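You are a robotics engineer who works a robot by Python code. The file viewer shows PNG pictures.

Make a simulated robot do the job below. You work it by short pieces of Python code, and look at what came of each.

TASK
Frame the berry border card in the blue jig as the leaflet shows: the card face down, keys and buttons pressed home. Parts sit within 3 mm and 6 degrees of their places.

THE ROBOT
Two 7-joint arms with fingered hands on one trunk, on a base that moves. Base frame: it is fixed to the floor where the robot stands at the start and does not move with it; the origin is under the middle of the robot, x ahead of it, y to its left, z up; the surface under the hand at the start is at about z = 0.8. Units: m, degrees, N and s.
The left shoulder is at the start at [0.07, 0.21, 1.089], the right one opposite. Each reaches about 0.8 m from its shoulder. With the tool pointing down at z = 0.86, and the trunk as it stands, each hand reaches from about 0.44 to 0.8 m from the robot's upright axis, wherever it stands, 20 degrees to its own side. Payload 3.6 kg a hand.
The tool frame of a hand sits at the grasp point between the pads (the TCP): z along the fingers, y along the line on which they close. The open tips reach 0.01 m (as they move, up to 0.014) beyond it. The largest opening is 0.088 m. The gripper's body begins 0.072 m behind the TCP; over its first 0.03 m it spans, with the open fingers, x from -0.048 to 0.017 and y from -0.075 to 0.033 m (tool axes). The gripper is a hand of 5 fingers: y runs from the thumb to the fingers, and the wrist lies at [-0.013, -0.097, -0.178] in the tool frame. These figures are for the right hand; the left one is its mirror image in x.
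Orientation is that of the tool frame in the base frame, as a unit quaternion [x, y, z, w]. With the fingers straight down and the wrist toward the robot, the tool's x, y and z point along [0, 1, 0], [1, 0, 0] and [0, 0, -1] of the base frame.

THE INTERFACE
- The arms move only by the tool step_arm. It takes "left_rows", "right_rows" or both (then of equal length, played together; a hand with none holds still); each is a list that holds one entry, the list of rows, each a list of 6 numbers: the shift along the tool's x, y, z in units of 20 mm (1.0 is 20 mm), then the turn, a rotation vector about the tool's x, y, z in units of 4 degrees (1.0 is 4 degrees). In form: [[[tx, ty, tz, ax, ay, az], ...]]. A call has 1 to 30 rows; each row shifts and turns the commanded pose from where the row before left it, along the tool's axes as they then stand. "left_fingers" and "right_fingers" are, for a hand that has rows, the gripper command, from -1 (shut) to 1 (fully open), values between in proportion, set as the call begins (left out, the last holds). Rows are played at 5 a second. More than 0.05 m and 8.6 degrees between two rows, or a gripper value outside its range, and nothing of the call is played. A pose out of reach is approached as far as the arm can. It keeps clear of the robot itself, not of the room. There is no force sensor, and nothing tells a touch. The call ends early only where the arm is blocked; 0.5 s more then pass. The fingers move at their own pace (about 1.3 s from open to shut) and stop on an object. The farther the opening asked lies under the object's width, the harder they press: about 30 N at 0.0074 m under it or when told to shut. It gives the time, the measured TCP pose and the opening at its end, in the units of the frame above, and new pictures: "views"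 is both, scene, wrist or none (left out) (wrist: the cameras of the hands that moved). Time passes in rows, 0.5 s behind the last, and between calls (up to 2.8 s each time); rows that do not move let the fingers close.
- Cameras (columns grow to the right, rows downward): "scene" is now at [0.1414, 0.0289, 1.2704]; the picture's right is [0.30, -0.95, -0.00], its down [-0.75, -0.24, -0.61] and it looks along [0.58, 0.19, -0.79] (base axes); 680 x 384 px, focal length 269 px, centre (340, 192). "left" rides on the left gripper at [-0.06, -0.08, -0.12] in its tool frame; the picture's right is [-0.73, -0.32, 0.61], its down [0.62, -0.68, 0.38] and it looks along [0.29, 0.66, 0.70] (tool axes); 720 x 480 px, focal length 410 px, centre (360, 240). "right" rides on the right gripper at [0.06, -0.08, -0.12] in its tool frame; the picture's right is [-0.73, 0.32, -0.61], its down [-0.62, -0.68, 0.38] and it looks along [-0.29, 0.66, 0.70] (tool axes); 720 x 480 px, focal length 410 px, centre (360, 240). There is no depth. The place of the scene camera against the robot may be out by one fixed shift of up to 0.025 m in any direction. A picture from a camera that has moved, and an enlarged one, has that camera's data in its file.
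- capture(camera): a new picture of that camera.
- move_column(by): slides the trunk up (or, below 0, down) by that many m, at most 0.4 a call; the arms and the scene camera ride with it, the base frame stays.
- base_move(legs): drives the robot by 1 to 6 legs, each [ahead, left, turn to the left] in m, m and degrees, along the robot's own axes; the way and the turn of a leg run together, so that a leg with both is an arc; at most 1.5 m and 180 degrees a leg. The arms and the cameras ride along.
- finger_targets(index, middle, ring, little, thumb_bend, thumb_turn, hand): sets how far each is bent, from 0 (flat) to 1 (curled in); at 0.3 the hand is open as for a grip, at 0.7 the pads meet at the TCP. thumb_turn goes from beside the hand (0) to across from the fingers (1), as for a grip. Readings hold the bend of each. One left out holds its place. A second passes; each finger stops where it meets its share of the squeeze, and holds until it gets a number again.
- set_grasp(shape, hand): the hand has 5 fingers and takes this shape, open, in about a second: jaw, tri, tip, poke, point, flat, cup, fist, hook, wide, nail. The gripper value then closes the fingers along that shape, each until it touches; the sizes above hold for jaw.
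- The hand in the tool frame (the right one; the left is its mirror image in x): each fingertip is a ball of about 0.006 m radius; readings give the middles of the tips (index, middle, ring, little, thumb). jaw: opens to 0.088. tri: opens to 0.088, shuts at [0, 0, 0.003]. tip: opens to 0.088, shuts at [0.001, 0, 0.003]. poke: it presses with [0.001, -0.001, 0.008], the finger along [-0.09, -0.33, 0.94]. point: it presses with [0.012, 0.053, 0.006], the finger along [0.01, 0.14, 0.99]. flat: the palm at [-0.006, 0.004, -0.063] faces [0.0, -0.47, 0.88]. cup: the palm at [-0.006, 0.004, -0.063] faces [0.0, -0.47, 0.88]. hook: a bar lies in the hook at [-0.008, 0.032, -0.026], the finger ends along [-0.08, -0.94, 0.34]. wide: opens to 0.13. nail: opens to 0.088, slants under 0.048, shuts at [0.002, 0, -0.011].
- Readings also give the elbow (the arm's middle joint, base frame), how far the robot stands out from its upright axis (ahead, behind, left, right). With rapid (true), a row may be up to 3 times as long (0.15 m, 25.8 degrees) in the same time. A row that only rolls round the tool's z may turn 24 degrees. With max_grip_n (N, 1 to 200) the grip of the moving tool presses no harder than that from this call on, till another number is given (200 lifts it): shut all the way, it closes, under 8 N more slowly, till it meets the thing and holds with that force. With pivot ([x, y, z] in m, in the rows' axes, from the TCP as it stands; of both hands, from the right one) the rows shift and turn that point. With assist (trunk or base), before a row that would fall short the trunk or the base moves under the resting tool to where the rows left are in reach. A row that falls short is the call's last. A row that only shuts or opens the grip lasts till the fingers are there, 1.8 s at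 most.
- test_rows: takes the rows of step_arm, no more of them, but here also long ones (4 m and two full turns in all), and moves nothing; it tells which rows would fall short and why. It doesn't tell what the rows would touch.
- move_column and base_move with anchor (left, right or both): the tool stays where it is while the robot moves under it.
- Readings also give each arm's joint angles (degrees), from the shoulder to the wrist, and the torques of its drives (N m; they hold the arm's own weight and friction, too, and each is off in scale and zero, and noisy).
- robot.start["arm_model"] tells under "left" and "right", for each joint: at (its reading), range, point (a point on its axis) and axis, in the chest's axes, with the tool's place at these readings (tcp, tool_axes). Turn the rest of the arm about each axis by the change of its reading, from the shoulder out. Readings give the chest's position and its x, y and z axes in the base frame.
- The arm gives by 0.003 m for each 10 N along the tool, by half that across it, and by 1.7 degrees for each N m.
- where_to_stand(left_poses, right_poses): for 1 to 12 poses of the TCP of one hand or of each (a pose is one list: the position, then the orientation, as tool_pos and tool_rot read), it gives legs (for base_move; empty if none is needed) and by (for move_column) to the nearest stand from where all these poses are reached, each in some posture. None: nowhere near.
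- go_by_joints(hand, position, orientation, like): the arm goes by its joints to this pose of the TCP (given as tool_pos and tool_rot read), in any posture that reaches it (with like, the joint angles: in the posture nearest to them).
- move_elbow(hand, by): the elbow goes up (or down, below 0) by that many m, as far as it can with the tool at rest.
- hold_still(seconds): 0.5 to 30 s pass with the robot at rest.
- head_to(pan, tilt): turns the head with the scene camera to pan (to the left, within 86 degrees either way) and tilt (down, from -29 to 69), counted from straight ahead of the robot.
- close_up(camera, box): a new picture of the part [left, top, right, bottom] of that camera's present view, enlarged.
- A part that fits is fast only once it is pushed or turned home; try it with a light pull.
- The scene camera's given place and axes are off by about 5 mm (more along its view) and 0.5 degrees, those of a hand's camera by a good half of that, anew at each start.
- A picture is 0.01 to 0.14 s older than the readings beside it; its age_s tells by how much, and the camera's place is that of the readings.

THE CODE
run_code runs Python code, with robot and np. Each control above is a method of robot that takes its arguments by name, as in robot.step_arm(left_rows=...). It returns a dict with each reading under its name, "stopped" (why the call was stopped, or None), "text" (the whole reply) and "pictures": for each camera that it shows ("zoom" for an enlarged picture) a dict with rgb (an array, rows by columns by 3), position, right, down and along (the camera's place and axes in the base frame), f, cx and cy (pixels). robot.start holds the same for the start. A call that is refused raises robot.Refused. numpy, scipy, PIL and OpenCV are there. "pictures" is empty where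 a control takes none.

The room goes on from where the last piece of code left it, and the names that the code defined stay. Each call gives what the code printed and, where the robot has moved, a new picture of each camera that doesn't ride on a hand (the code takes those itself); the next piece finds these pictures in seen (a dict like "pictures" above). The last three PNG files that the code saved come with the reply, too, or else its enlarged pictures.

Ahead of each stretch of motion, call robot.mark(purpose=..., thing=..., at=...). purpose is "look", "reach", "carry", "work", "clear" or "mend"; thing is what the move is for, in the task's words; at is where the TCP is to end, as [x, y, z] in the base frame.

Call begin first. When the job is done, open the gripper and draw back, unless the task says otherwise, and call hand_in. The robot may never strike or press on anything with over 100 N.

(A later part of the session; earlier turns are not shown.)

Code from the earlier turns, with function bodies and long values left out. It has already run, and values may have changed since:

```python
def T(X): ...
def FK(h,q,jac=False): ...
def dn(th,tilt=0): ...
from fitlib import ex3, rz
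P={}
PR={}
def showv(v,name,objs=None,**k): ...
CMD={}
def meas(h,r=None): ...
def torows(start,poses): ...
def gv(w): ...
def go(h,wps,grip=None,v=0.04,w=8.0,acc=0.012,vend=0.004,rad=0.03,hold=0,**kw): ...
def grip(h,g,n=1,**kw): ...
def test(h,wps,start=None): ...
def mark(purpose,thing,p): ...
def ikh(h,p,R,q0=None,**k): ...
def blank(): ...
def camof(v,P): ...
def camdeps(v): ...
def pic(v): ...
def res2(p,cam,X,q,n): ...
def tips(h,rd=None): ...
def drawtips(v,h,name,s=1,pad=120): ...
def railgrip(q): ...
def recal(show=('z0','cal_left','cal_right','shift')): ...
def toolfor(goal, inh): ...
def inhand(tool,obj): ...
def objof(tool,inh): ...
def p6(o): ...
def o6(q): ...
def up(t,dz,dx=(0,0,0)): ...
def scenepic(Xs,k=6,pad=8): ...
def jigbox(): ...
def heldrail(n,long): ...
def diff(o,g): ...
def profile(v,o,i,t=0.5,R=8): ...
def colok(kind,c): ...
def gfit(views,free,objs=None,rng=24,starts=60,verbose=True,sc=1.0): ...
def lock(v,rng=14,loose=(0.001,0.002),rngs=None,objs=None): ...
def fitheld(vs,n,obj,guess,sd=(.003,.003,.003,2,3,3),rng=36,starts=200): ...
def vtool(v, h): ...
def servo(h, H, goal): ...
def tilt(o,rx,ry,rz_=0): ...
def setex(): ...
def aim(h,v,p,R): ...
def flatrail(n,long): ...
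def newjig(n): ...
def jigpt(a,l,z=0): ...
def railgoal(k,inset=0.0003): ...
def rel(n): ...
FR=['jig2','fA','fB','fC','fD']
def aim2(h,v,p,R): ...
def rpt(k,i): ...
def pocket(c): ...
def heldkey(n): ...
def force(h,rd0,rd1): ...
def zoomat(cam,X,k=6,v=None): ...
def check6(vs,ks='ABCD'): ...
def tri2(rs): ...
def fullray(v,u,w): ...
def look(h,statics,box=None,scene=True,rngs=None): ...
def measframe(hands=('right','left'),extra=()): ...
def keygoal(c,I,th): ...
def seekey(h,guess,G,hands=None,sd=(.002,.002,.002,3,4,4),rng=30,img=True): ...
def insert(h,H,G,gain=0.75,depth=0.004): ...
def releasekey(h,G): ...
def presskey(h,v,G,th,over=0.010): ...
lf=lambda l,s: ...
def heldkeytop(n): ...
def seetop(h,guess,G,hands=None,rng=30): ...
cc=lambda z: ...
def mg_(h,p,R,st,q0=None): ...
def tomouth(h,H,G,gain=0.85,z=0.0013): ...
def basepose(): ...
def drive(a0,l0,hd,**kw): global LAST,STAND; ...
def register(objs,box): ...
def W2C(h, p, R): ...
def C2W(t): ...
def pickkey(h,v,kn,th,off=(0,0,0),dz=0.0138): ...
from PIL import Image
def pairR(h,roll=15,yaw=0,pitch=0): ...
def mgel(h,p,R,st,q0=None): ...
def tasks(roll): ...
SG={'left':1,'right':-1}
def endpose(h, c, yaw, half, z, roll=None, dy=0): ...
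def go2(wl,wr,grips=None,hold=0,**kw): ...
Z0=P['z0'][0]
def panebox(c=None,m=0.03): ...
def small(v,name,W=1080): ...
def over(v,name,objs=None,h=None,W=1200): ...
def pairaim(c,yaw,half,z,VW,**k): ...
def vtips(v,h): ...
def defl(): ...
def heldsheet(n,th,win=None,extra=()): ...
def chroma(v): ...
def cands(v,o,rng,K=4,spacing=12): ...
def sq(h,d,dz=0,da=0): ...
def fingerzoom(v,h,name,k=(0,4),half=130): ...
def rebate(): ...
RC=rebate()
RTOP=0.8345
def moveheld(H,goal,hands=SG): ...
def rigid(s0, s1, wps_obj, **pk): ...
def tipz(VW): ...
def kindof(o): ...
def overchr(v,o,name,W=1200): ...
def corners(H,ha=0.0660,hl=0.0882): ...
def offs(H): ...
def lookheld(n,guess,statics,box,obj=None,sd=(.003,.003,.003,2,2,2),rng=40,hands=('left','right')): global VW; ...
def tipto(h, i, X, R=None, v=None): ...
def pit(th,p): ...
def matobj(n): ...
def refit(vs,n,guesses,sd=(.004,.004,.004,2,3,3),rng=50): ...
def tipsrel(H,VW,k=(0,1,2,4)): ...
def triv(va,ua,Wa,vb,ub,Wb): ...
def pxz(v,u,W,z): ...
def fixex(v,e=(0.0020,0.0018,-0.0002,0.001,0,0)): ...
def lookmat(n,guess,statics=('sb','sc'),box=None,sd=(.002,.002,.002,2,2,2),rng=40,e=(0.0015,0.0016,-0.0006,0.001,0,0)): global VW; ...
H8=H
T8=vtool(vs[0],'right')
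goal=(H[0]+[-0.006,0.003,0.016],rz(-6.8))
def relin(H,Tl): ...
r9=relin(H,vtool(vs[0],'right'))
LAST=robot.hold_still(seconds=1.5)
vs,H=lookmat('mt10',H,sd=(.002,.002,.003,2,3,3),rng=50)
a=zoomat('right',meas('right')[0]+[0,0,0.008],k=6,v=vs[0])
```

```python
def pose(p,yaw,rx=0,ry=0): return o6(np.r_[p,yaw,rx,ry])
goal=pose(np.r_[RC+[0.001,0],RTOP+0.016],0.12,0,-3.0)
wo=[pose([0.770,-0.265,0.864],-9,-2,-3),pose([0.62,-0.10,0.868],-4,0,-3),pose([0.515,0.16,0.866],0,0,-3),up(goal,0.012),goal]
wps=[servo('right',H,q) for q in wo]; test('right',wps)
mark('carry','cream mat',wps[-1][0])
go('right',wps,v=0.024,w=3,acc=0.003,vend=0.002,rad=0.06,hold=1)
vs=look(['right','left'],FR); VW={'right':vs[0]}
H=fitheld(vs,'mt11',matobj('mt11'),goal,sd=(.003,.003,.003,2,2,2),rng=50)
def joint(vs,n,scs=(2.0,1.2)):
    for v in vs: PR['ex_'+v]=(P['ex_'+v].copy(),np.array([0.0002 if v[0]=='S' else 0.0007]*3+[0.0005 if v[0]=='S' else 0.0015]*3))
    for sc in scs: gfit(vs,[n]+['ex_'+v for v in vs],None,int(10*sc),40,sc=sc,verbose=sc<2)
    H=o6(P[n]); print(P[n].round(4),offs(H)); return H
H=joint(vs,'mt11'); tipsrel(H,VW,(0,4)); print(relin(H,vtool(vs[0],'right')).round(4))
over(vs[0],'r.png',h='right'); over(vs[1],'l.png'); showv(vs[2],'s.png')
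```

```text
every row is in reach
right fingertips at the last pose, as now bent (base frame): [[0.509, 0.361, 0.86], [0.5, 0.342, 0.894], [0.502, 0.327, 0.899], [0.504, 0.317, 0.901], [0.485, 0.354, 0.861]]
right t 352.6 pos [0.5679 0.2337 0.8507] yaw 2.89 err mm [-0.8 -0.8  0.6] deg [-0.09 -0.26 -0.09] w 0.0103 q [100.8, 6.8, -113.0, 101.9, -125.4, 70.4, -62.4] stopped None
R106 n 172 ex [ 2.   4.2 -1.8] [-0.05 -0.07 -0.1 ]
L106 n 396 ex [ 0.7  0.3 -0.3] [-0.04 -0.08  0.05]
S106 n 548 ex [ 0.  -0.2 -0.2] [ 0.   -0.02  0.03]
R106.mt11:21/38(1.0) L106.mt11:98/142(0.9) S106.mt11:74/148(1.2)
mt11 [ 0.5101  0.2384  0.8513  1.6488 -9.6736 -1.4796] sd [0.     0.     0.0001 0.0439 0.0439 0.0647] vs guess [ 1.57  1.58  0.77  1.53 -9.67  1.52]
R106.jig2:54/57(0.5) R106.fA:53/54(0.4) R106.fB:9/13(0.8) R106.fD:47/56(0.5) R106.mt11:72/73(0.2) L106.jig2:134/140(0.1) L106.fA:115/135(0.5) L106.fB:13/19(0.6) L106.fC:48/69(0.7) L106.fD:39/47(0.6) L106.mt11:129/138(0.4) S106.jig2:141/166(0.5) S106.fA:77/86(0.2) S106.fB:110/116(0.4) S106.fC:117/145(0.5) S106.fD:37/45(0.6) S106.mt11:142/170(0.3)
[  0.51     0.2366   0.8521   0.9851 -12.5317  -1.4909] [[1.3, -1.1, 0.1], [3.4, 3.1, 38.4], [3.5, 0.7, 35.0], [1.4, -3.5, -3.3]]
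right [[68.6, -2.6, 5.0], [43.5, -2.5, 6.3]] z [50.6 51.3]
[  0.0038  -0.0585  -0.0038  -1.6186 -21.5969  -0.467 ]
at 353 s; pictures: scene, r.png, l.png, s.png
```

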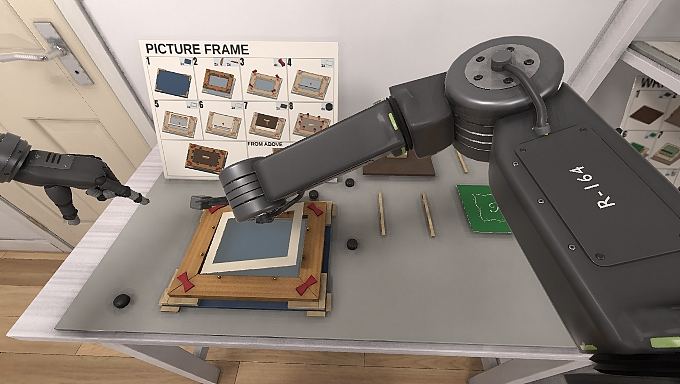

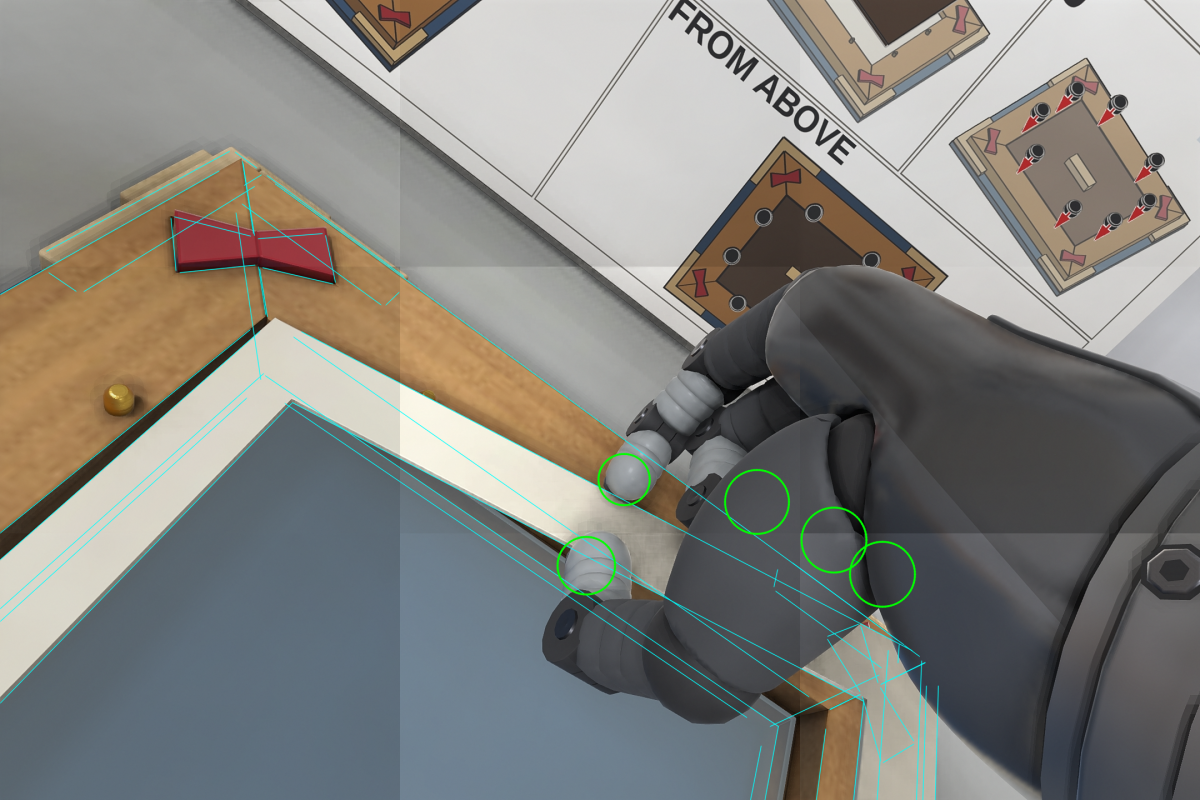

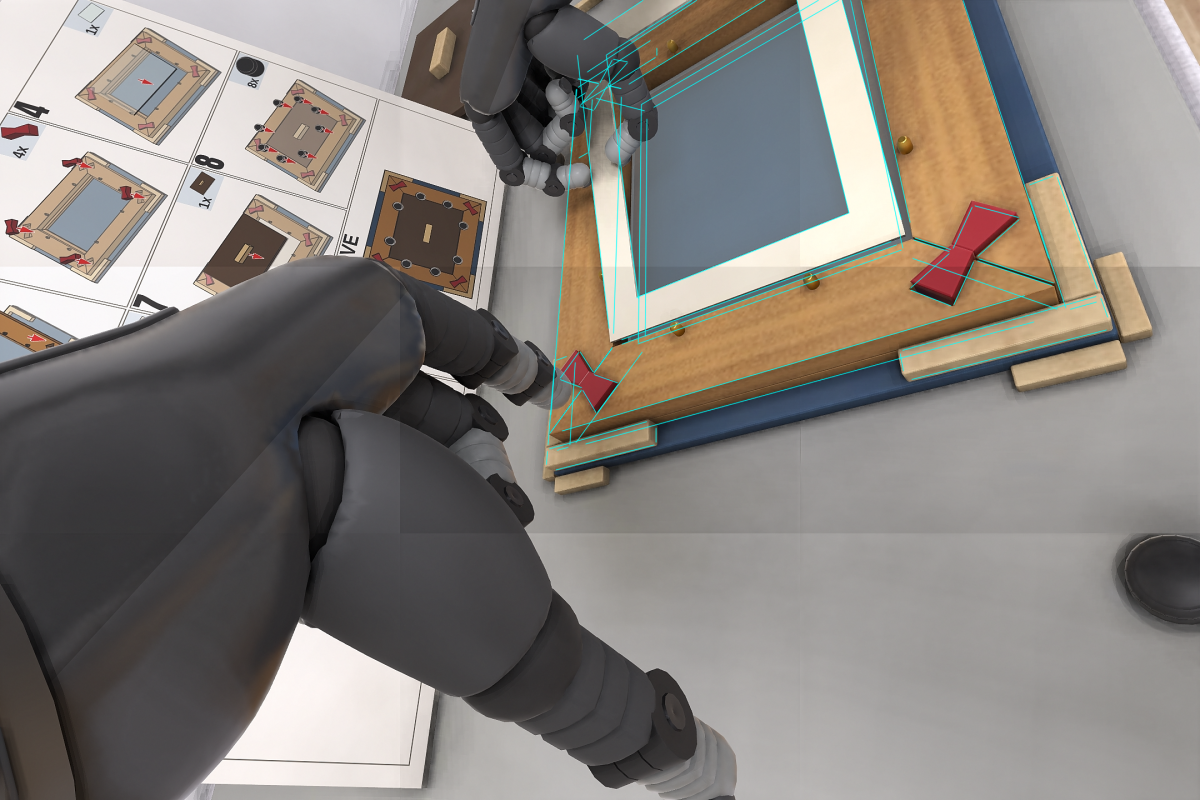

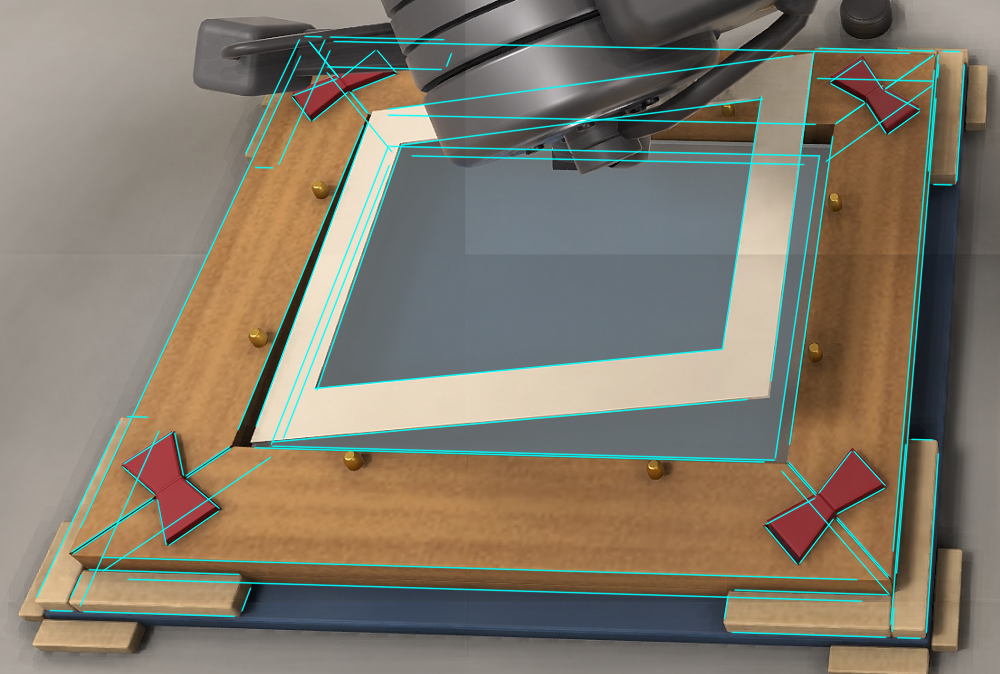

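```python
g1=pose(np.r_[RC+[0.0002,0.0003],H[0][2]],0.12,P['mt11'][4],P['mt11'][5]); t=servo('right',H,g1)
go('right',[t,up(t,-0.009)],v=0.002,acc=0.001,vend=0.001,rad=0.001,hold=1)
def lookframe(n,obj,guess,hands=('right','left'),sd=(.003,.003,.003,2,3,2),rng=50):
    global VW
    vs=look(list(hands),FR); VW=dict(zip(hands,vs)); fitheld(vs,n,obj,guess,sd=sd,rng=rng); return vs,joint(vs,n)
vs,H=lookframe('mt12',matobj('mt12'),up(g1,-0.009)); tipsrel(H,{'right':vs[0]},(0,4))
over(vs[1],'l.png'); showv(vs[2],'s.png')
```

```text
right t 354.2 pos [0.5655 0.2344 0.8408] yaw 2.08 err mm [-0.9  0.2 -0.3] deg [-0.16 -0.11 -0.04] w 0.0103 q [99.7, 6.0, -113.6, 101.5, -126.3, 70.9, -60.9] stopped None
R107 n 169 ex [1.6 3.9 0.6] [0.   0.03 0.06]
L107 n 386 ex [ 0.7  0.2 -0.2] [ 0.01 -0.09  0.05]
S107 n 546 ex [-0.1 -0.  -0.1] [-0.01 -0.02  0.02]
R107.mt12:73/73(0.2) L107.mt12:127/144(0.3) S107.mt12:135/172(0.4)
mt12 [  0.5081   0.2381   0.8429   0.0964 -11.2597  -1.0526] sd [0.     0.     0.     0.0304 0.0325 0.054 ] vs guess [ 0.34  0.94 -0.11 -0.02  1.27  0.42]
R107.jig2:51/56(0.6) R107.fA:56/56(0.4) R107.fB:9/11(0.3) R107.fD:49/56(0.4) R107.mt12:73/73(0.1) L107.jig2:132/136(0.1) L107.fA:111/134(0.5) L107.fB:12/12(0.1) L107.fC:45/69(0.7) L107.fD:40/48(0.6) L107.mt12:126/144(0.3) S107.jig2:143/170(0.4) S107.fA:75/83(0.3) S107.fB:109/117(0.4) S107.fC:118/145(0.6) S107.fD:33/42(0.7) S107.mt12:136/172(0.4)
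[  0.5081   0.2381   0.843    0.0807 -11.266   -0.9989] [[0.7, -0.4, -7.6], [0.3, 3.0, 26.9], [0.3, 2.9, 24.6], [0.8, -0.5, -9.9]]
right [[67.7, -2.6, 7.0], [42.5, -2.6, 8.2]] z [42.9 43.7]
at 354 s; pictures: scene, l.png, s.png
```

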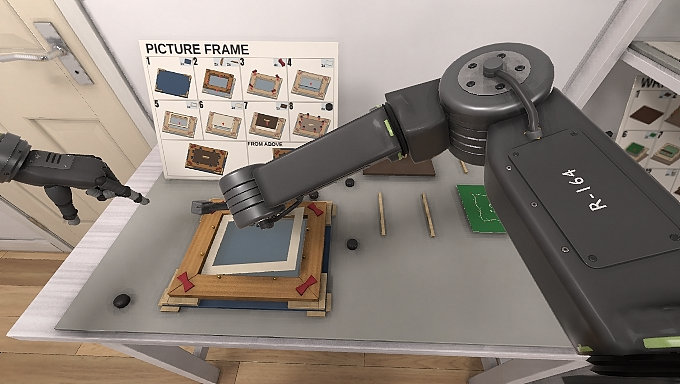

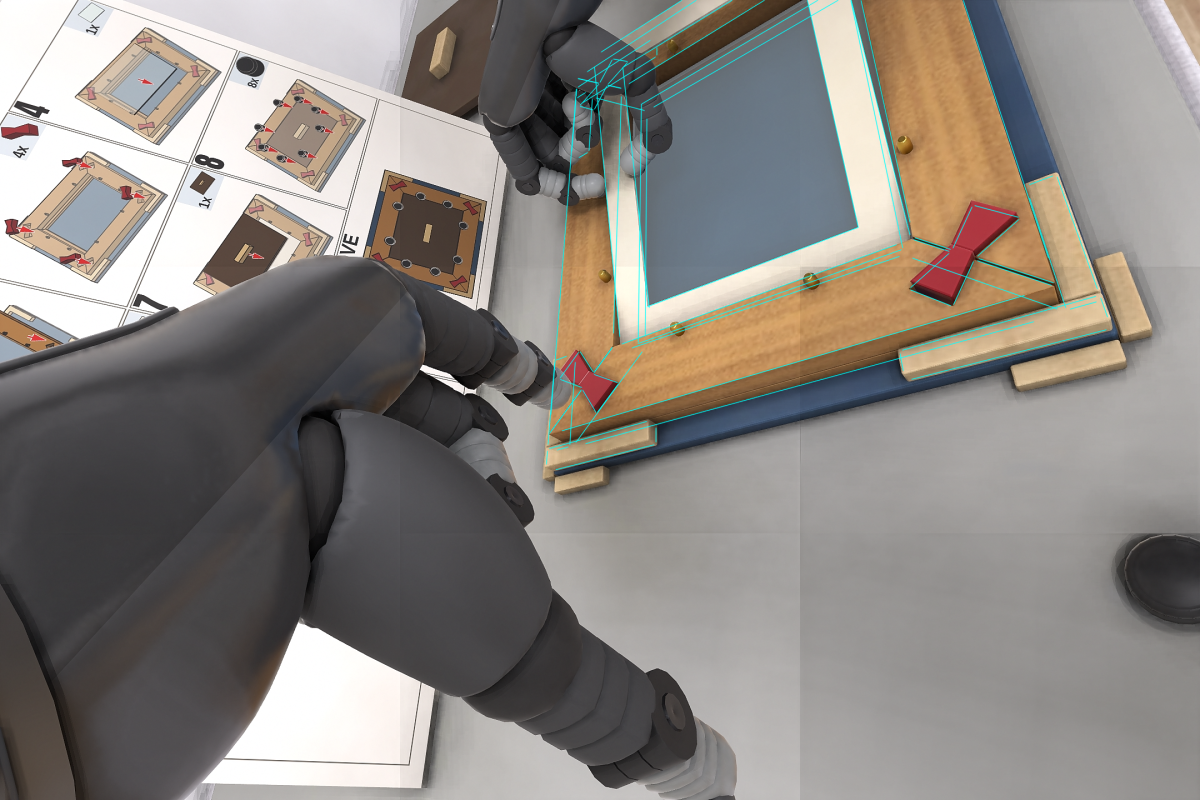

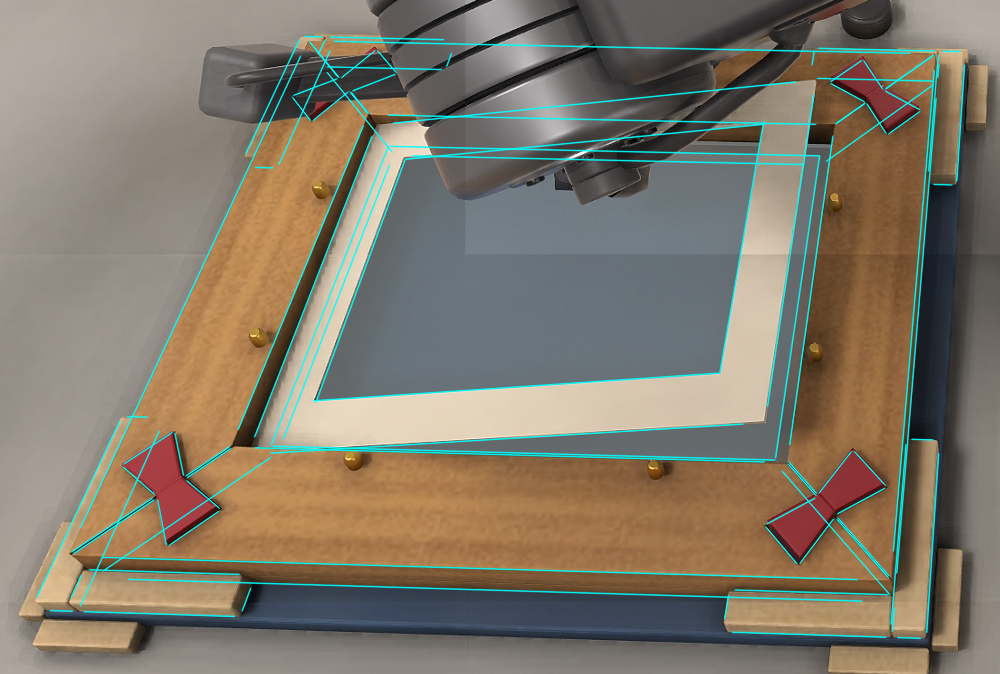

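```python
go('right',[up(CMD['right'],-0.0058,(-0.0004,0.0002,0))],v=0.002,acc=0.001,vend=0.001,hold=1)
vs,H=lookframe('mt13',matobj('mt13'),pose(H[0]+[0,0,-0.005],0.1,-8,-0.5))
o=np.array(offs(H))
if abs(o[:,0]).max()<1.0 and abs(o[[0,3],1]).max()<1.0:
    grip('right',gv(0.034),3)
    vs,H=lookframe('mt14',matobj('mt14'),pose(np.r_[RC,RTOP-0.010],0.1,0,0))
over(vs[1],'l.png'); small(vs[2],'s.png')
```

```text
right t 355.3 pos [0.564  0.2355 0.8349] yaw 2.08 err mm [-2.   1.1 -0.4] deg [-0.16 -0.11 -0.04] w 0.0102 q [99.1, 5.8, -114.0, 101.2, -127.0, 70.7, -60.5] stopped None
R108 n 184 ex [1.8 3.8 0.4] [-0.02 -0.05 -0.  ]
L108 n 380 ex [ 0.6  0.3 -0.3] [-0.02 -0.08  0.04]
S108 n 536 ex [ 0.1 -0.1 -0.1] [-0.01 -0.    0.02]
R108.mt13:70/72(0.2) L108.mt13:135/154(0.3) S108.mt13:136/174(0.5)
mt13 [ 0.5073  0.2375  0.8358  0.8026 -5.2975 -2.7372] sd [0.     0.     0.     0.0304 0.0325 0.0566] vs guess [-0.78 -0.56 -2.16  0.7   2.7  -2.24]
R108.jig2:55/58(0.7) R108.fA:55/56(0.4) R108.fB:14/14(0.3) R108.fD:58/63(0.4) R108.mt13:70/72(0.2) L108.jig2:130/134(0.1) L108.fA:111/133(0.5) L108.fB:5/5(0.3) L108.fC:43/69(0.7) L108.fD:44/51(0.6) L108.mt13:134/153(0.2) S108.jig2:144/175(0.4) S108.fA:68/78(0.4) S108.fB:110/117(0.4) S108.fC:112/145(0.6) S108.fD:29/40(0.6) S108.mt13:132/174(0.6)
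[ 0.5073  0.2375  0.8359  0.7906 -5.2878 -2.7133] [[-1.1, 1.3, -3.6], [0.5, 2.0, 12.6], [0.7, 0.2, 6.4], [-1.0, -0.6, -9.9]]
at 355 s; pictures: scene, l.png, s.png
```

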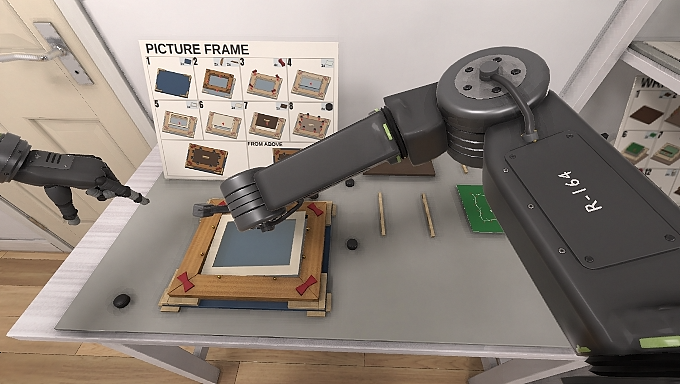

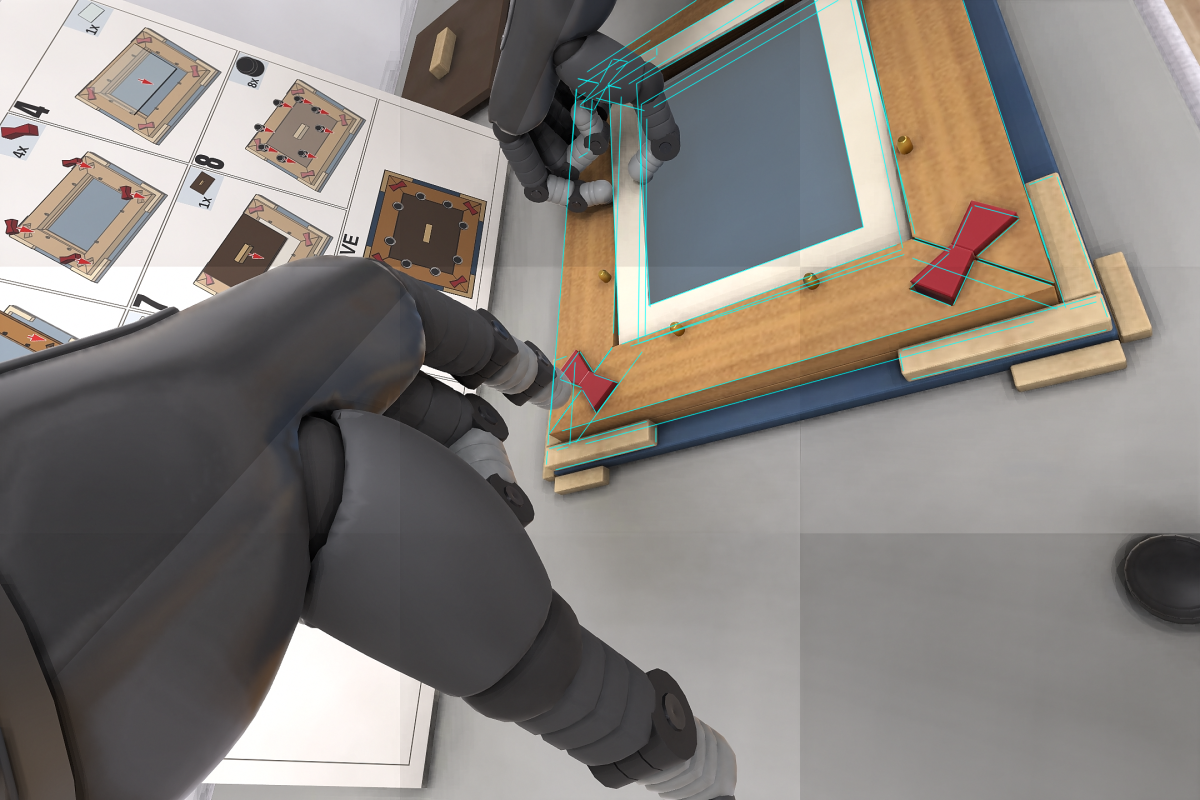

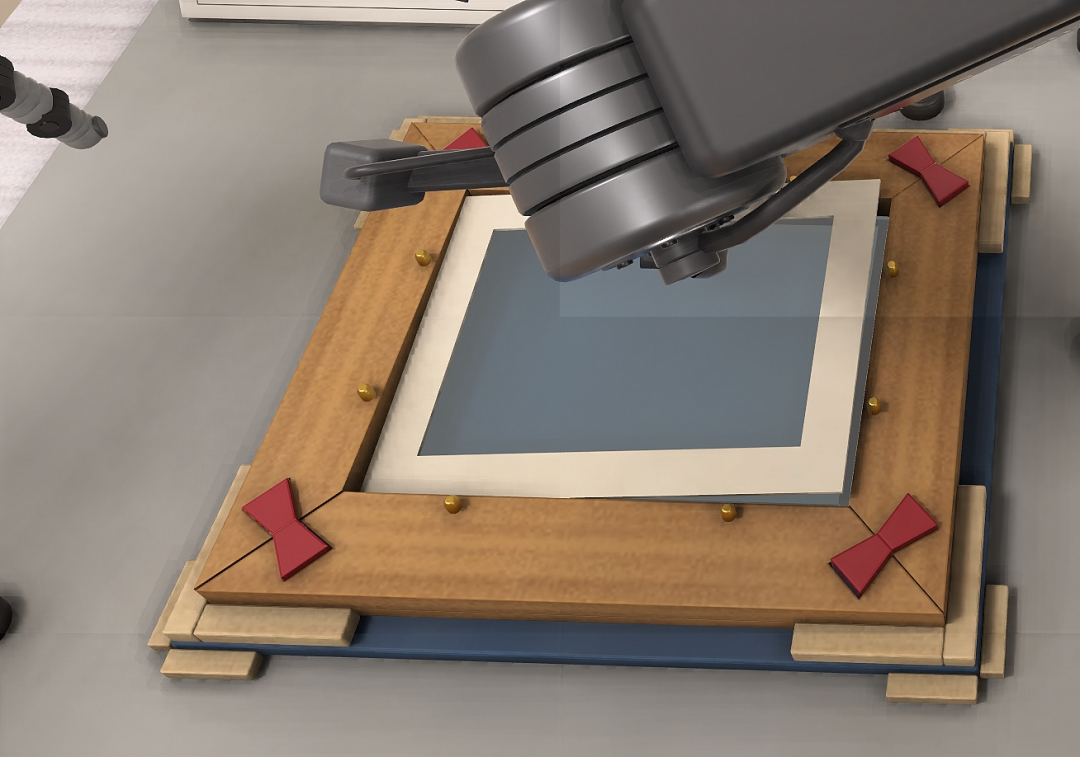

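```python
mark('clear','cream mat',up(CMD['right'],0.05)[0])
grip('right',gv(0.034),3)
vs,H=lookframe('mt14',matobj('mt14'),pose(np.r_[RC,RTOP-0.010],0.1,0,0))
small(vs[1],'l.png'); small(vs[2],'s.png')
```

```text
right t 356.9 pos [0.5639 0.2356 0.8349] yaw 2.08 err mm [-2.1  1.2 -0.4] deg [-0.16 -0.11 -0.04] w 0.0346 q [99.1, 5.8, -114.0, 101.2, -127.0, 70.7, -60.5] stopped None
R109 n 213 ex [1.9 3.9 0.4] [-0.03 -0.02  0.  ]
L109 n 409 ex [ 0.7  0.6 -0.4] [-0.08 -0.07  0.04]
S109 n 542 ex [-0.  -0.1 -0.1] [ 0.   -0.01  0.02]
R109.mt14:70/74(0.1) L109.mt14:154/180(0.5) S109.mt14:146/166(0.4)
mt14 [ 0.5076  0.2374  0.8247  0.6854 -0.0074 -0.0336] sd [0.     0.     0.     0.0313 0.0339 0.055 ] vs guess [ 0.06  0.54  0.17  0.59 -0.01 -0.03]
R109.jig2:52/56(0.8) R109.fA:55/56(0.3) R109.fB:25/29(0.2) R109.fD:66/75(0.6) R109.mt14:71/74(0.2) L109.jig2:131/136(0.1) L109.fA:104/131(0.6) L109.fB:12/20(1.1) L109.fC:45/70(0.7) L109.fD:58/65(0.6) L109.mt14:153/179(0.4) S109.jig2:148/174(0.4) S109.fA:70/78(0.3) S109.fB:113/118(0.4) S109.fC:109/145(0.6) S109.fD:35/44(0.7) S109.mt14:147/166(0.4)
[ 0.5076  0.2374  0.8247  0.6692 -0.0091 -0.0399] [[-0.8, 1.2, -9.8], [0.9, 1.2, -9.8], [0.9, -0.1, -9.9], [-0.8, -0.1, -9.9]]
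at 357 s; pictures: scene, l.png, s.png
```

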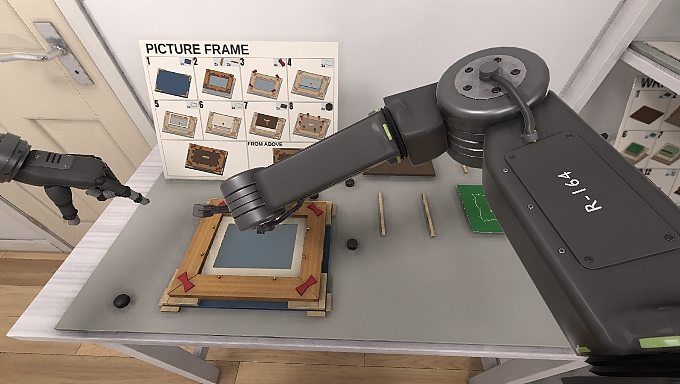

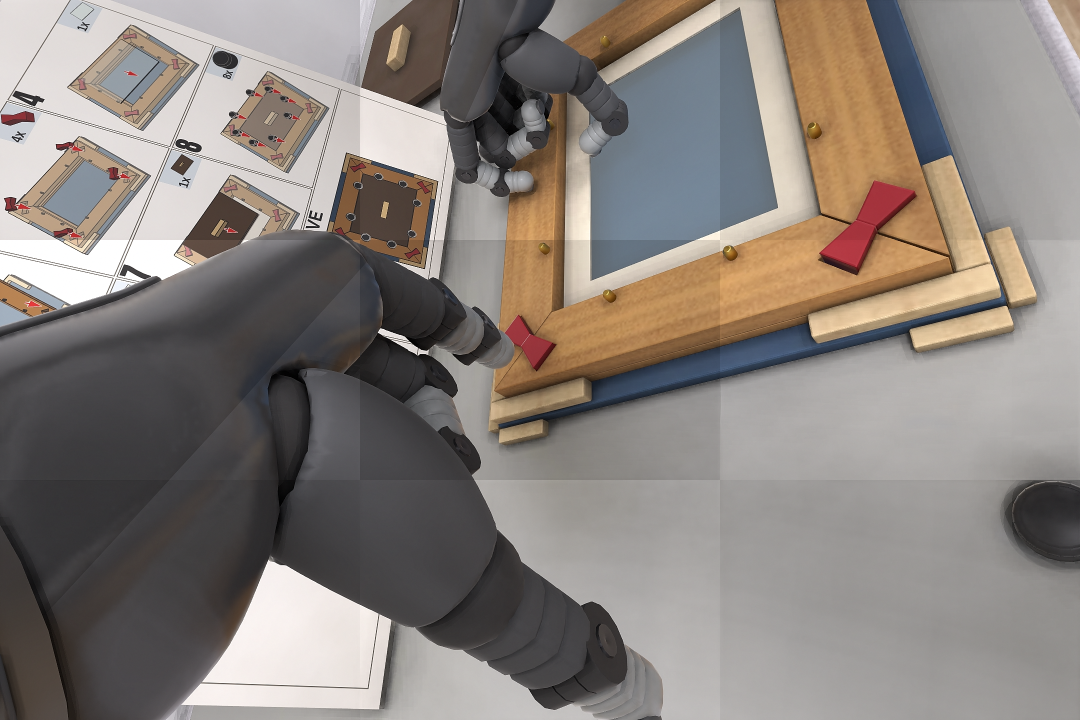

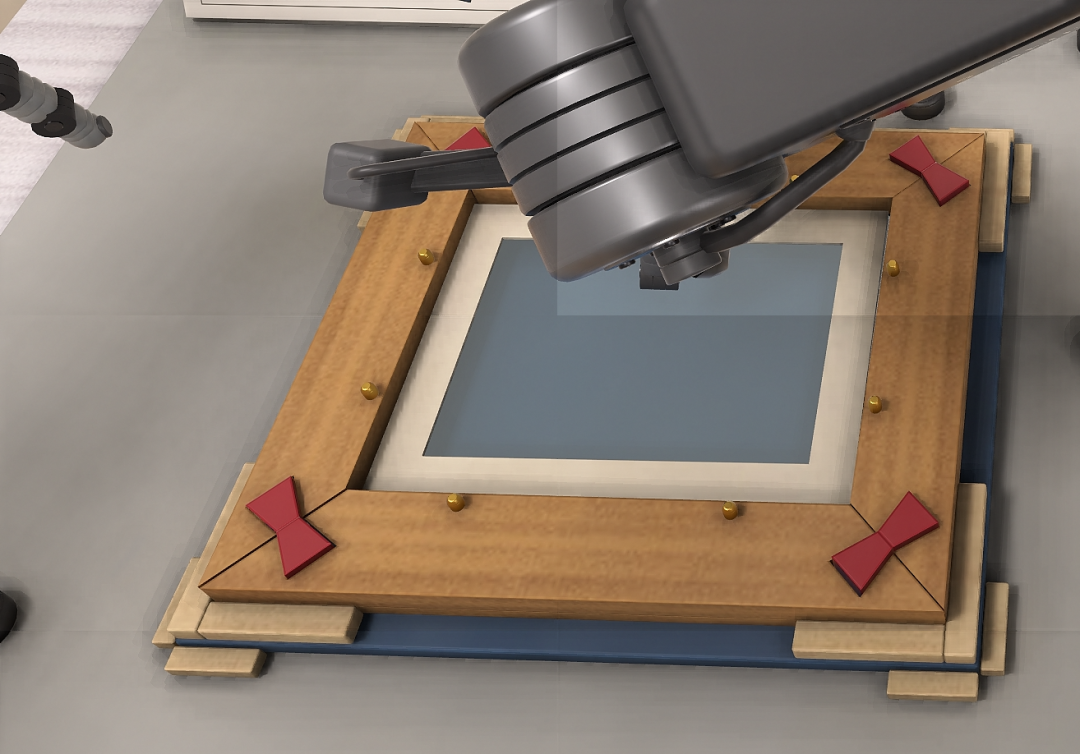

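```python
c=P['sc']; print(c)
def postclr(h,q,st):
    Rs=rz(st[2]); c0=np.array([st[0],st[1],1.0884+st[3]]); p_,R_,J,pt=FK(h,q,True); X=c0+np.array([pt[1],pt[3],pt[5]])@Rs.T
    S=np.r_[np.linspace(X[0],X[1],20),np.linspace(X[1],X[2],20)]
    da=np.maximum(0.33-S[:,0],0); dl=np.maximum(S[:,1]+0.48,0); return np.hypot(da,dl).min()-0.06
def tipPose(X,R,t): return np.array(X)-R@np.array(t),R
TI=[0.003,0.028,-0.011]; TL=[-0.012,0.053,0.006]
r1=tipPose([0.705,c[1],Z0+0.007],pit(0,-18),TI); r2=tipPose([0.615,c[1],Z0+0.11],pit(0,-8),TI)
for a0 in (0.0,0.05,0.10):
  for l0 in (0.07,0.02,-0.03):
    row=[]
    for hd in (-20,-10,0,10):
        st=(a0,l0,hd,0); o=[mgel('right',*r,st) for r in(r1,r2)]
        ol=[mgel('left',*tipPose([0.59,c[1]+0.081,Z0+0.008],pit(th,18),TL),st)[0] for th in(-45,-65,-90)]
        row.append('hd%d R%3d %3d clr%.2f L%3d %3d %3d'%(hd,o[0][0],o[1][0],min(postclr('right',x[1],st) for x in o),*ol))
    print(a0,l0,' | '.join(row))
blank()
```

```text
[ 0.6237 -0.279   0.1322]
0.0 0.07 hd-20 R-23  10 clr0.09 L 31  49  31 | hd-10 R-34  18 clr0.07 L 33  34   9 | hd0 R-15  19 clr0.05 L 18  17 -10 | hd10 R  1  15 clr0.05 L  2 -14 -37
0.0 0.02 hd-20 R-26  19 clr0.06 L 31  50  30 | hd-10 R-26  21 clr0.03 L 35  43  25 | hd0 R  2  18 clr0.02 L 28  27  -3 | hd10 R 11  14 clr0.01 L 13   9 -26
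0.0 -0.03 hd-20 R-21  22 clr0.03 L 34  48  29 | hd-10 R -5  21 clr0.01 L 36  50  24 | hd0 R 10  18 clr-0.02 L 37  36   9 | hd10 R 19  13 clr-0.03 L 22  19  -9
0.05 0.07 hd-20 R-30  20 clr0.06 L 23  44  38 | hd-10 R -1  20 clr0.04 L 27  38  30 | hd0 R  8  16 clr0.03 L 21  23  10 | hd10 R 12  13 clr0.03 L  8   8 -34
0.05 0.02 hd-20 R -7  22 clr0.03 L 24  42  38 | hd-10 R  8  20 clr0.01 L 28  46  32 | hd0 R 17  16 clr-0.01 L 31  33  21 | hd10 R 20  11 clr-0.01 L 18  18 -13
0.05 -0.03 hd-20 R -8  22 clr-0.00 L 27  36  37 | hd-10 R 16  19 clr-0.03 L 29  46  31 | hd0 R 20  15 clr-0.04 L 33  41  26 | hd10 R 19  10 clr-0.05 L 27  27  11
0.1 0.07 hd-20 R  3  22 clr0.03 L 15  38  44 | hd-10 R 12  18 clr0.02 L 20  40  36 | hd0 R 17  14 clr0.01 L 23  27  20 | hd10 R 19  13 clr0.02 L 11  14   2
0.1 0.02 hd-20 R 12  21 clr0.00 L 16  32  45 | hd-10 R 21  17 clr-0.02 L 20  41  39 | hd0 R 20  12 clr-0.03 L 25  36  29 | hd10 R 19   9 clr-0.03 L 21  23  13
0.1 -0.03 hd-20 R 20  21 clr-0.03 L 19  26  44 | hd-10 R 21  17 clr-0.05 L 22  35  38 | hd0 R 20  12 clr-0.06 L 26  44  33 | hd10 R 18   6 clr-0.06 L 30  32  22
at 357 s; pictures: none, as the robot has not moved
```

```python
def dirpx(v,u):
    pc=pic(v); d=pc['right']*(u[0]-340)/268.57+pc['down']*(u[1]-192)/268.57+pc['along']; return pc['position'],d/np.linalg.norm(d)
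def bear(v,u):
    p,d=dirpx(v,u); return p[:2],d[:2]/np.linalg.norm(d[:2])
def cross2(a,b):
    t=np.linalg.solve(np.stack([a[1],-b[1]],1),b[0]-a[0]); return a[0]+t[0]*a[1]
for ua in((505,0),(465,127),(546,0),(483,172)):
    print(ua,np.degrees(np.arctan2(*bear('SH1',ua)[1][::-1])).round(1),[cross2(bear('SH1',ua),bear('S73',ub)).round(3) for ub in((680,190),(618,255),(680,238),(590,325))])
for a0,l0,hd in((0.089,0.07,10),(0.09,0.09,0),(0.08,0.10,0),(0.10,0.11,-5),(0.12,0.12,-8),(0.12,0.14,-8)):
  for thR in (0,-12):
    st=(a0,l0,hd,0); r1=tipPose([0.705,c[1],Z0+0.007],pit(thR,-17),TI); r2=tipPose([0.615,c[1],Z0+0.11],pit(thR,-8),TI); o=[mgel('right',*r,st) for r in(r1,r2)]
    ol=[mgel('left',*tipPose([0.59,c[1]+0.081,Z0+0.008],pit(th,18),TL),st)[0] for th in(-45,-65,-90)]
    print(st,thR,'R%3d %3d clr%.3f %.3f L%3d %3d %3d'%(o[0][0],o[1][0],*[postclr('right',x[1],st) for x in o],*ol),o[1][2].round(2))
blank()
```

```text
(505, 0) -75.7 [array([ 0.399, -0.511]), array([ 0.459, -0.747]), array([ 0.59 , -1.262]), array([-0.894,  4.578])]
(465, 127) -75.5 [array([ 0.405, -0.524]), array([ 0.469, -0.774]), array([ 0.615, -1.337]), array([-0.729,  3.866])]
(546, 0) -81.2 [array([ 0.314, -0.311]), array([ 0.327, -0.397]), array([ 0.347, -0.524]), array([ 0.465, -1.282])]
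(483, 172) -81.6 [array([ 0.309, -0.301]), array([ 0.321, -0.381]), array([ 0.339, -0.498]), array([ 0.434, -1.149])]
(0.089, 0.07, 10, 0) 0 R 19  13 clr0.038 0.021 L 11  13  -2 [ 0.25 -0.43  1.09]
(0.089, 0.07, 10, 0) -12 R 18   7 clr0.040 0.021 L 11  13  -2 [ 0.26 -0.43  1.09]
(0.09, 0.09, 0, 0) 0 R 13  15 clr0.063 0.033 L 19  22  14 [ 0.25 -0.42  1.1 ]
(0.09, 0.09, 0, 0) -12 R 20  10 clr0.065 0.035 L 19  22  14 [ 0.26 -0.41  1.1 ]
(0.08, 0.1, 0, 0) 0 R  9  16 clr0.079 0.043 L 17  20  10 [ 0.24 -0.4   1.1 ]
(0.08, 0.1, 0, 0) -12 R 20  12 clr0.080 0.046 L 17  20  10 [ 0.25 -0.4   1.1 ]
(0.1, 0.11, -5, 0) 0 R  8  17 clr0.082 0.047 L 21  26  20 [ 0.24 -0.4   1.1 ]
(0.1, 0.11, -5, 0) -12 R 21  13 clr0.084 0.050 L 21  26  20 [ 0.25 -0.4   1.11]
(0.12, 0.12, -8, 0) 0 R  8  17 clr0.083 0.051 L 19  29  25 [ 0.24 -0.39  1.1 ]
(0.12, 0.12, -8, 0) -12 R 21  14 clr0.084 0.054 L 19  29  25 [ 0.25 -0.39  1.11]
(0.12, 0.14, -8, 0) 0 R  4  16 clr0.101 0.066 L 19  25  21 [ 0.23 -0.38  1.1 ]
(0.12, 0.14, -8, 0) -12 R 21  14 clr0.101 0.070 L 19  25  21 [ 0.24 -0.37  1.11]
at 357 s; pictures: none, as the robot has not moved
```

```python
go('right',[up(CMD['right'],0.035),(CMD['right'][0]+[0.01,-0.04,0.075],pit(0,0))],grip=gv(0.045),v=0.025,acc=0.008)
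mark('reach','berry card',[0.68,-0.279,0.81])
LAST=robot.set_grasp(shape='point',hand='left')
drive(0.10,0.11,-5.0)
v=register(FR+['sb','sc'],[list(x) for x in np.r_[jigbox(),[[0.87,-0.37,0.81],[0.55,-0.37,0.81]]]])
for h in SG: print(h,LAST[h+'_fingertips'],LAST[h+'_bend'])
showv(v,'s.png')
```

```text
right t 358.6 pos [0.5733 0.1939 0.9102] yaw -0.25 err mm [-2.7 -0.5 -0.1] deg [-0.18 -0.14 -0.25] w 0.0448 q [115.5, 6.8, -116.1, 103.1, -107.1, 72.6, -69.5] stopped None
drive None [ 0.0991  0.1103 -5.0733] [0.562, 0.267, 0.564, 0.284]
left t 361.6 pos [0.5935 0.3717 0.9349] yaw -78.18 err mm [0. 0. 0.] deg [0. 0. 0.] w 0.0 q [100.2, 74.9, -97.2, 100.4, 121.7, -67.9, -52.9] stopped None
right t 361.6 pos [0.6013 0.1037 0.9099] yaw -15.27 err mm [0. 0. 0.] deg [0. 0. 0.] w 0.0448 q [115.5, 6.8, -116.1, 103.1, -107.1, 72.6, -69.5] stopped None
S110.jig2:165/205(0.3) S110.fA:92/103(0.4) S110.fB:108/121(0.3) S110.fC:116/152(0.5) S110.fD:77/88(0.4) S110.sb:100/103(0.5) S110.sc:91/91(0.4)
g [ 2.05  0.51 -0.32] [-0.01 -0.   -0.05]
left [[-0.0132, 0.0528, 0.0004], [0.0075, -0.0064, -0.0485], [0.021, -0.0078, -0.0526], [0.0314, -0.0079, -0.0559], [-0.015, 0.0263, -0.0234]] [0.28, 1.0, 1.0, 1.0, 0.98, 0.87]
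right [[0.0011, 0.0287, -0.0104], [-0.0073, -0.003, -0.0398], [-0.0213, -0.0067, -0.0467], [-0.0306, -0.0071, -0.0523], [-0.0001, -0.0292, -0.0114]] [0.57, 0.93, 0.95, 0.96, 0.38, 1.0]
at 362 s; pictures: scene, s.png
```

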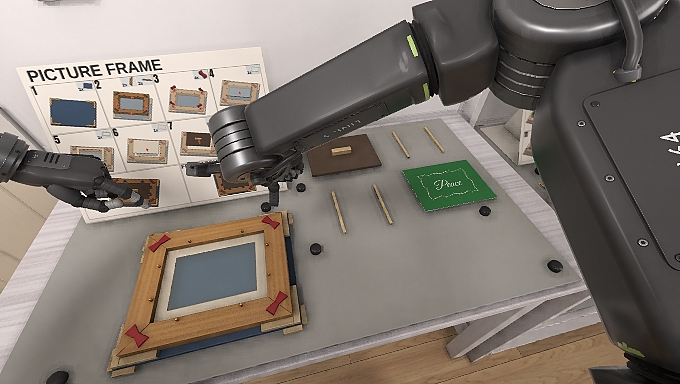

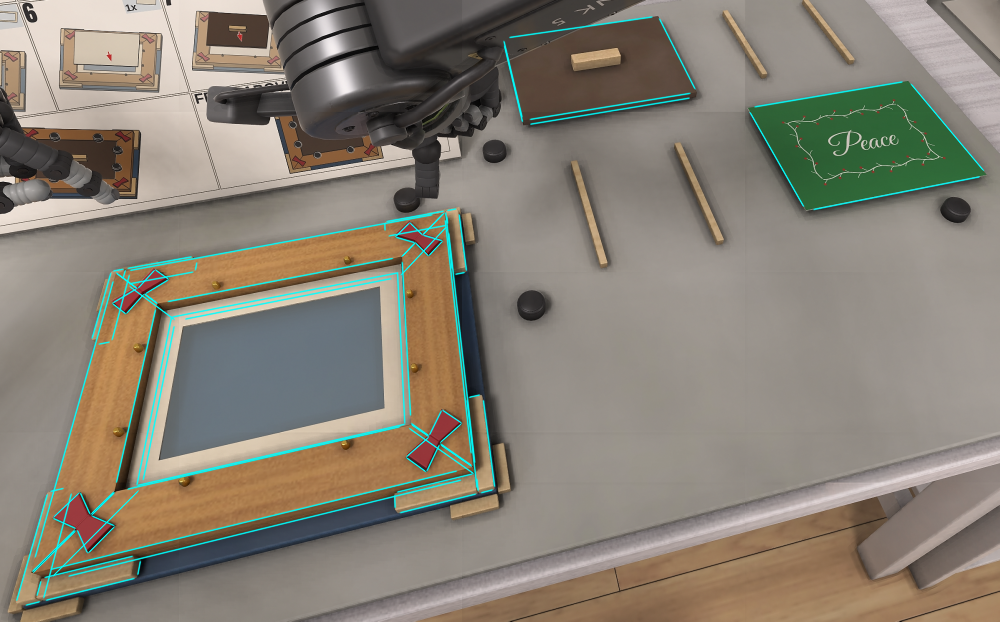

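```python
TI=np.array([0.0015,0.0287,-0.0106]); TL=np.array([-0.0125,0.053,0.004])
RR0=ex3(np.radians([-5,0,0]))@pit(-4,-19); RL0=pit(-65,5)
XR=np.array([0.702,c[1],Z0+0.0095]); XL=np.array([0.597,c[1]+0.0815,Z0+0.014])
gR=tipPose(XR+[0,0,0.016],RR0,TI); gL=tipPose(XL+[0,0,0.018],RL0,TL)
wr=[(np.array([0.66,-0.17,0.90]),pit(-8,-8)),up(gR,0.025),gR]; wl=[(np.array([0.58,0.12,0.93]),pit(-72,0)),up(gL,0.04,(0,0.02,0)),gL]
print(ikh('right',*gR),ikh('left',*gL))
print(robot.test_rows(left_rows=[torows(CMD['left'],wl)],right_rows=[torows(CMD['right'],wr)])['text'])
```

```text
(array([  92.9334,   47.4887, -105.3706,   71.5583,  -96.3736,   63.28  , -154.5017]), np.float64(2.751217691225786e-16), np.float64(17.498251551790418), array([ 0.3563, -0.3322,  1.0899])) (array([ 77.5032,  -2.1357, -88.0674,  74.2855,  62.8609, -49.0578,  21.9494]), np.float64(2.508931610964447e-16), np.float64(20.864318376500634), array([0.4784, 0.2463, 1.0204]))
every row is in reach
left fingertips at the last pose, as now bent (base frame): [[0.626, -0.058, 0.843], [0.603, 0.004, 0.886], [0.612, 0.013, 0.89], [0.62, 0.02, 0.894], [0.606, -0.037, 0.864]]
right fingertips at the last pose, as now bent (base frame): [[0.748, -0.115, 0.833], [0.728, -0.123, 0.872], [0.729, -0.136, 0.88], [0.731, -0.145, 0.886], [0.694, -0.123, 0.853]]
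at 362 s; pictures: scene
```

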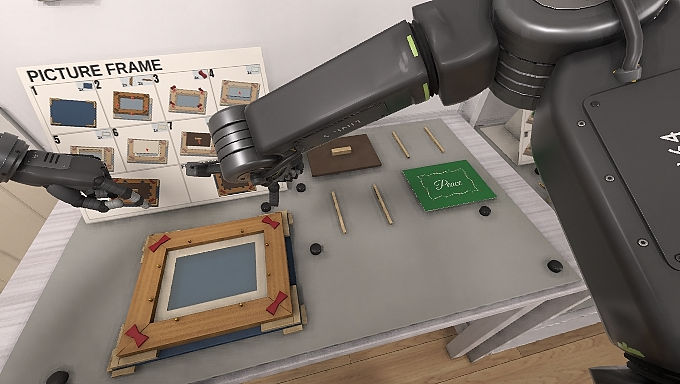

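```python
go2(wl,wr,v=0.035,w=6,rad=0.06,hold=1)
print(T(LAST['right_elbow']),T(LAST['left_elbow']))
vs=look(['left','right'],['sc','sb'],box=panebox(P['sc'])); VW=dict(zip(SG,vs))
for h in SG: print(h,LAST[h+'_fingertips'],((vtips(VW[h],h)[[0,1,4]]-np.r_[c[:2],Z0])*1000).round(1).tolist())
over(vs[0],'l.png',h='left'); over(vs[1],'r.png',h='right'); over(vs[2],'s.png',W=1300)
```

```text
left t 366.8 pos [ 0.5862 -0.1433  0.8395] yaw -64.79 err mm [ 0.3  0.7 -0.5] deg [0.14 0.05 0.21] w 0.0 q [89.8, -2.7, -104.2, 76.1, 72.5, -37.3, 30.5] stopped None
right t 366.8 pos [ 0.6721 -0.278   0.8319] yaw -5.68 err mm [ 0.7  0.4 -1.5] deg [ 0.29  0.07 -0.07] w 0.0448 q [102.7, 45.4, -122.2, 73.2, -87.4, 56.0, -153.0] stopped None
[ 0.3614 -0.3284  1.1216] [0.4866 0.2415 1.0777]
L111 n 90 ex [-1.6 -1.6  1.1] [-0.1   0.17 -0.08]
R111 n 37 ex [-0.6  0.6  0. ] [0.01 0.03 0.05]
S111 n 78 ex [-0.  -0.1 -0. ] [-0.02  0.01 -0.03]
left [[-0.0132, 0.0528, 0.0004], [0.0075, -0.0064, -0.0485], [0.021, -0.0078, -0.0526], [0.0314, -0.0079, -0.0559], [-0.015, 0.0263, -0.0234]] [[-27.4, 80.8, 35.7], [-35.3, 146.9, 79.3], [-41.0, 105.9, 57.1]]
right [[0.0011, 0.0287, -0.0104], [-0.0073, -0.003, -0.0398], [-0.0213, -0.0067, -0.0467], [-0.0306, -0.0071, -0.0523], [-0.0001, -0.0292, -0.0114]] [[79.9, 0.9, 23.6], [59.0, -2.9, 62.2], [25.5, 5.2, 43.2]]
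at 367 s; pictures: scene, l.png, r.png, s.png
```

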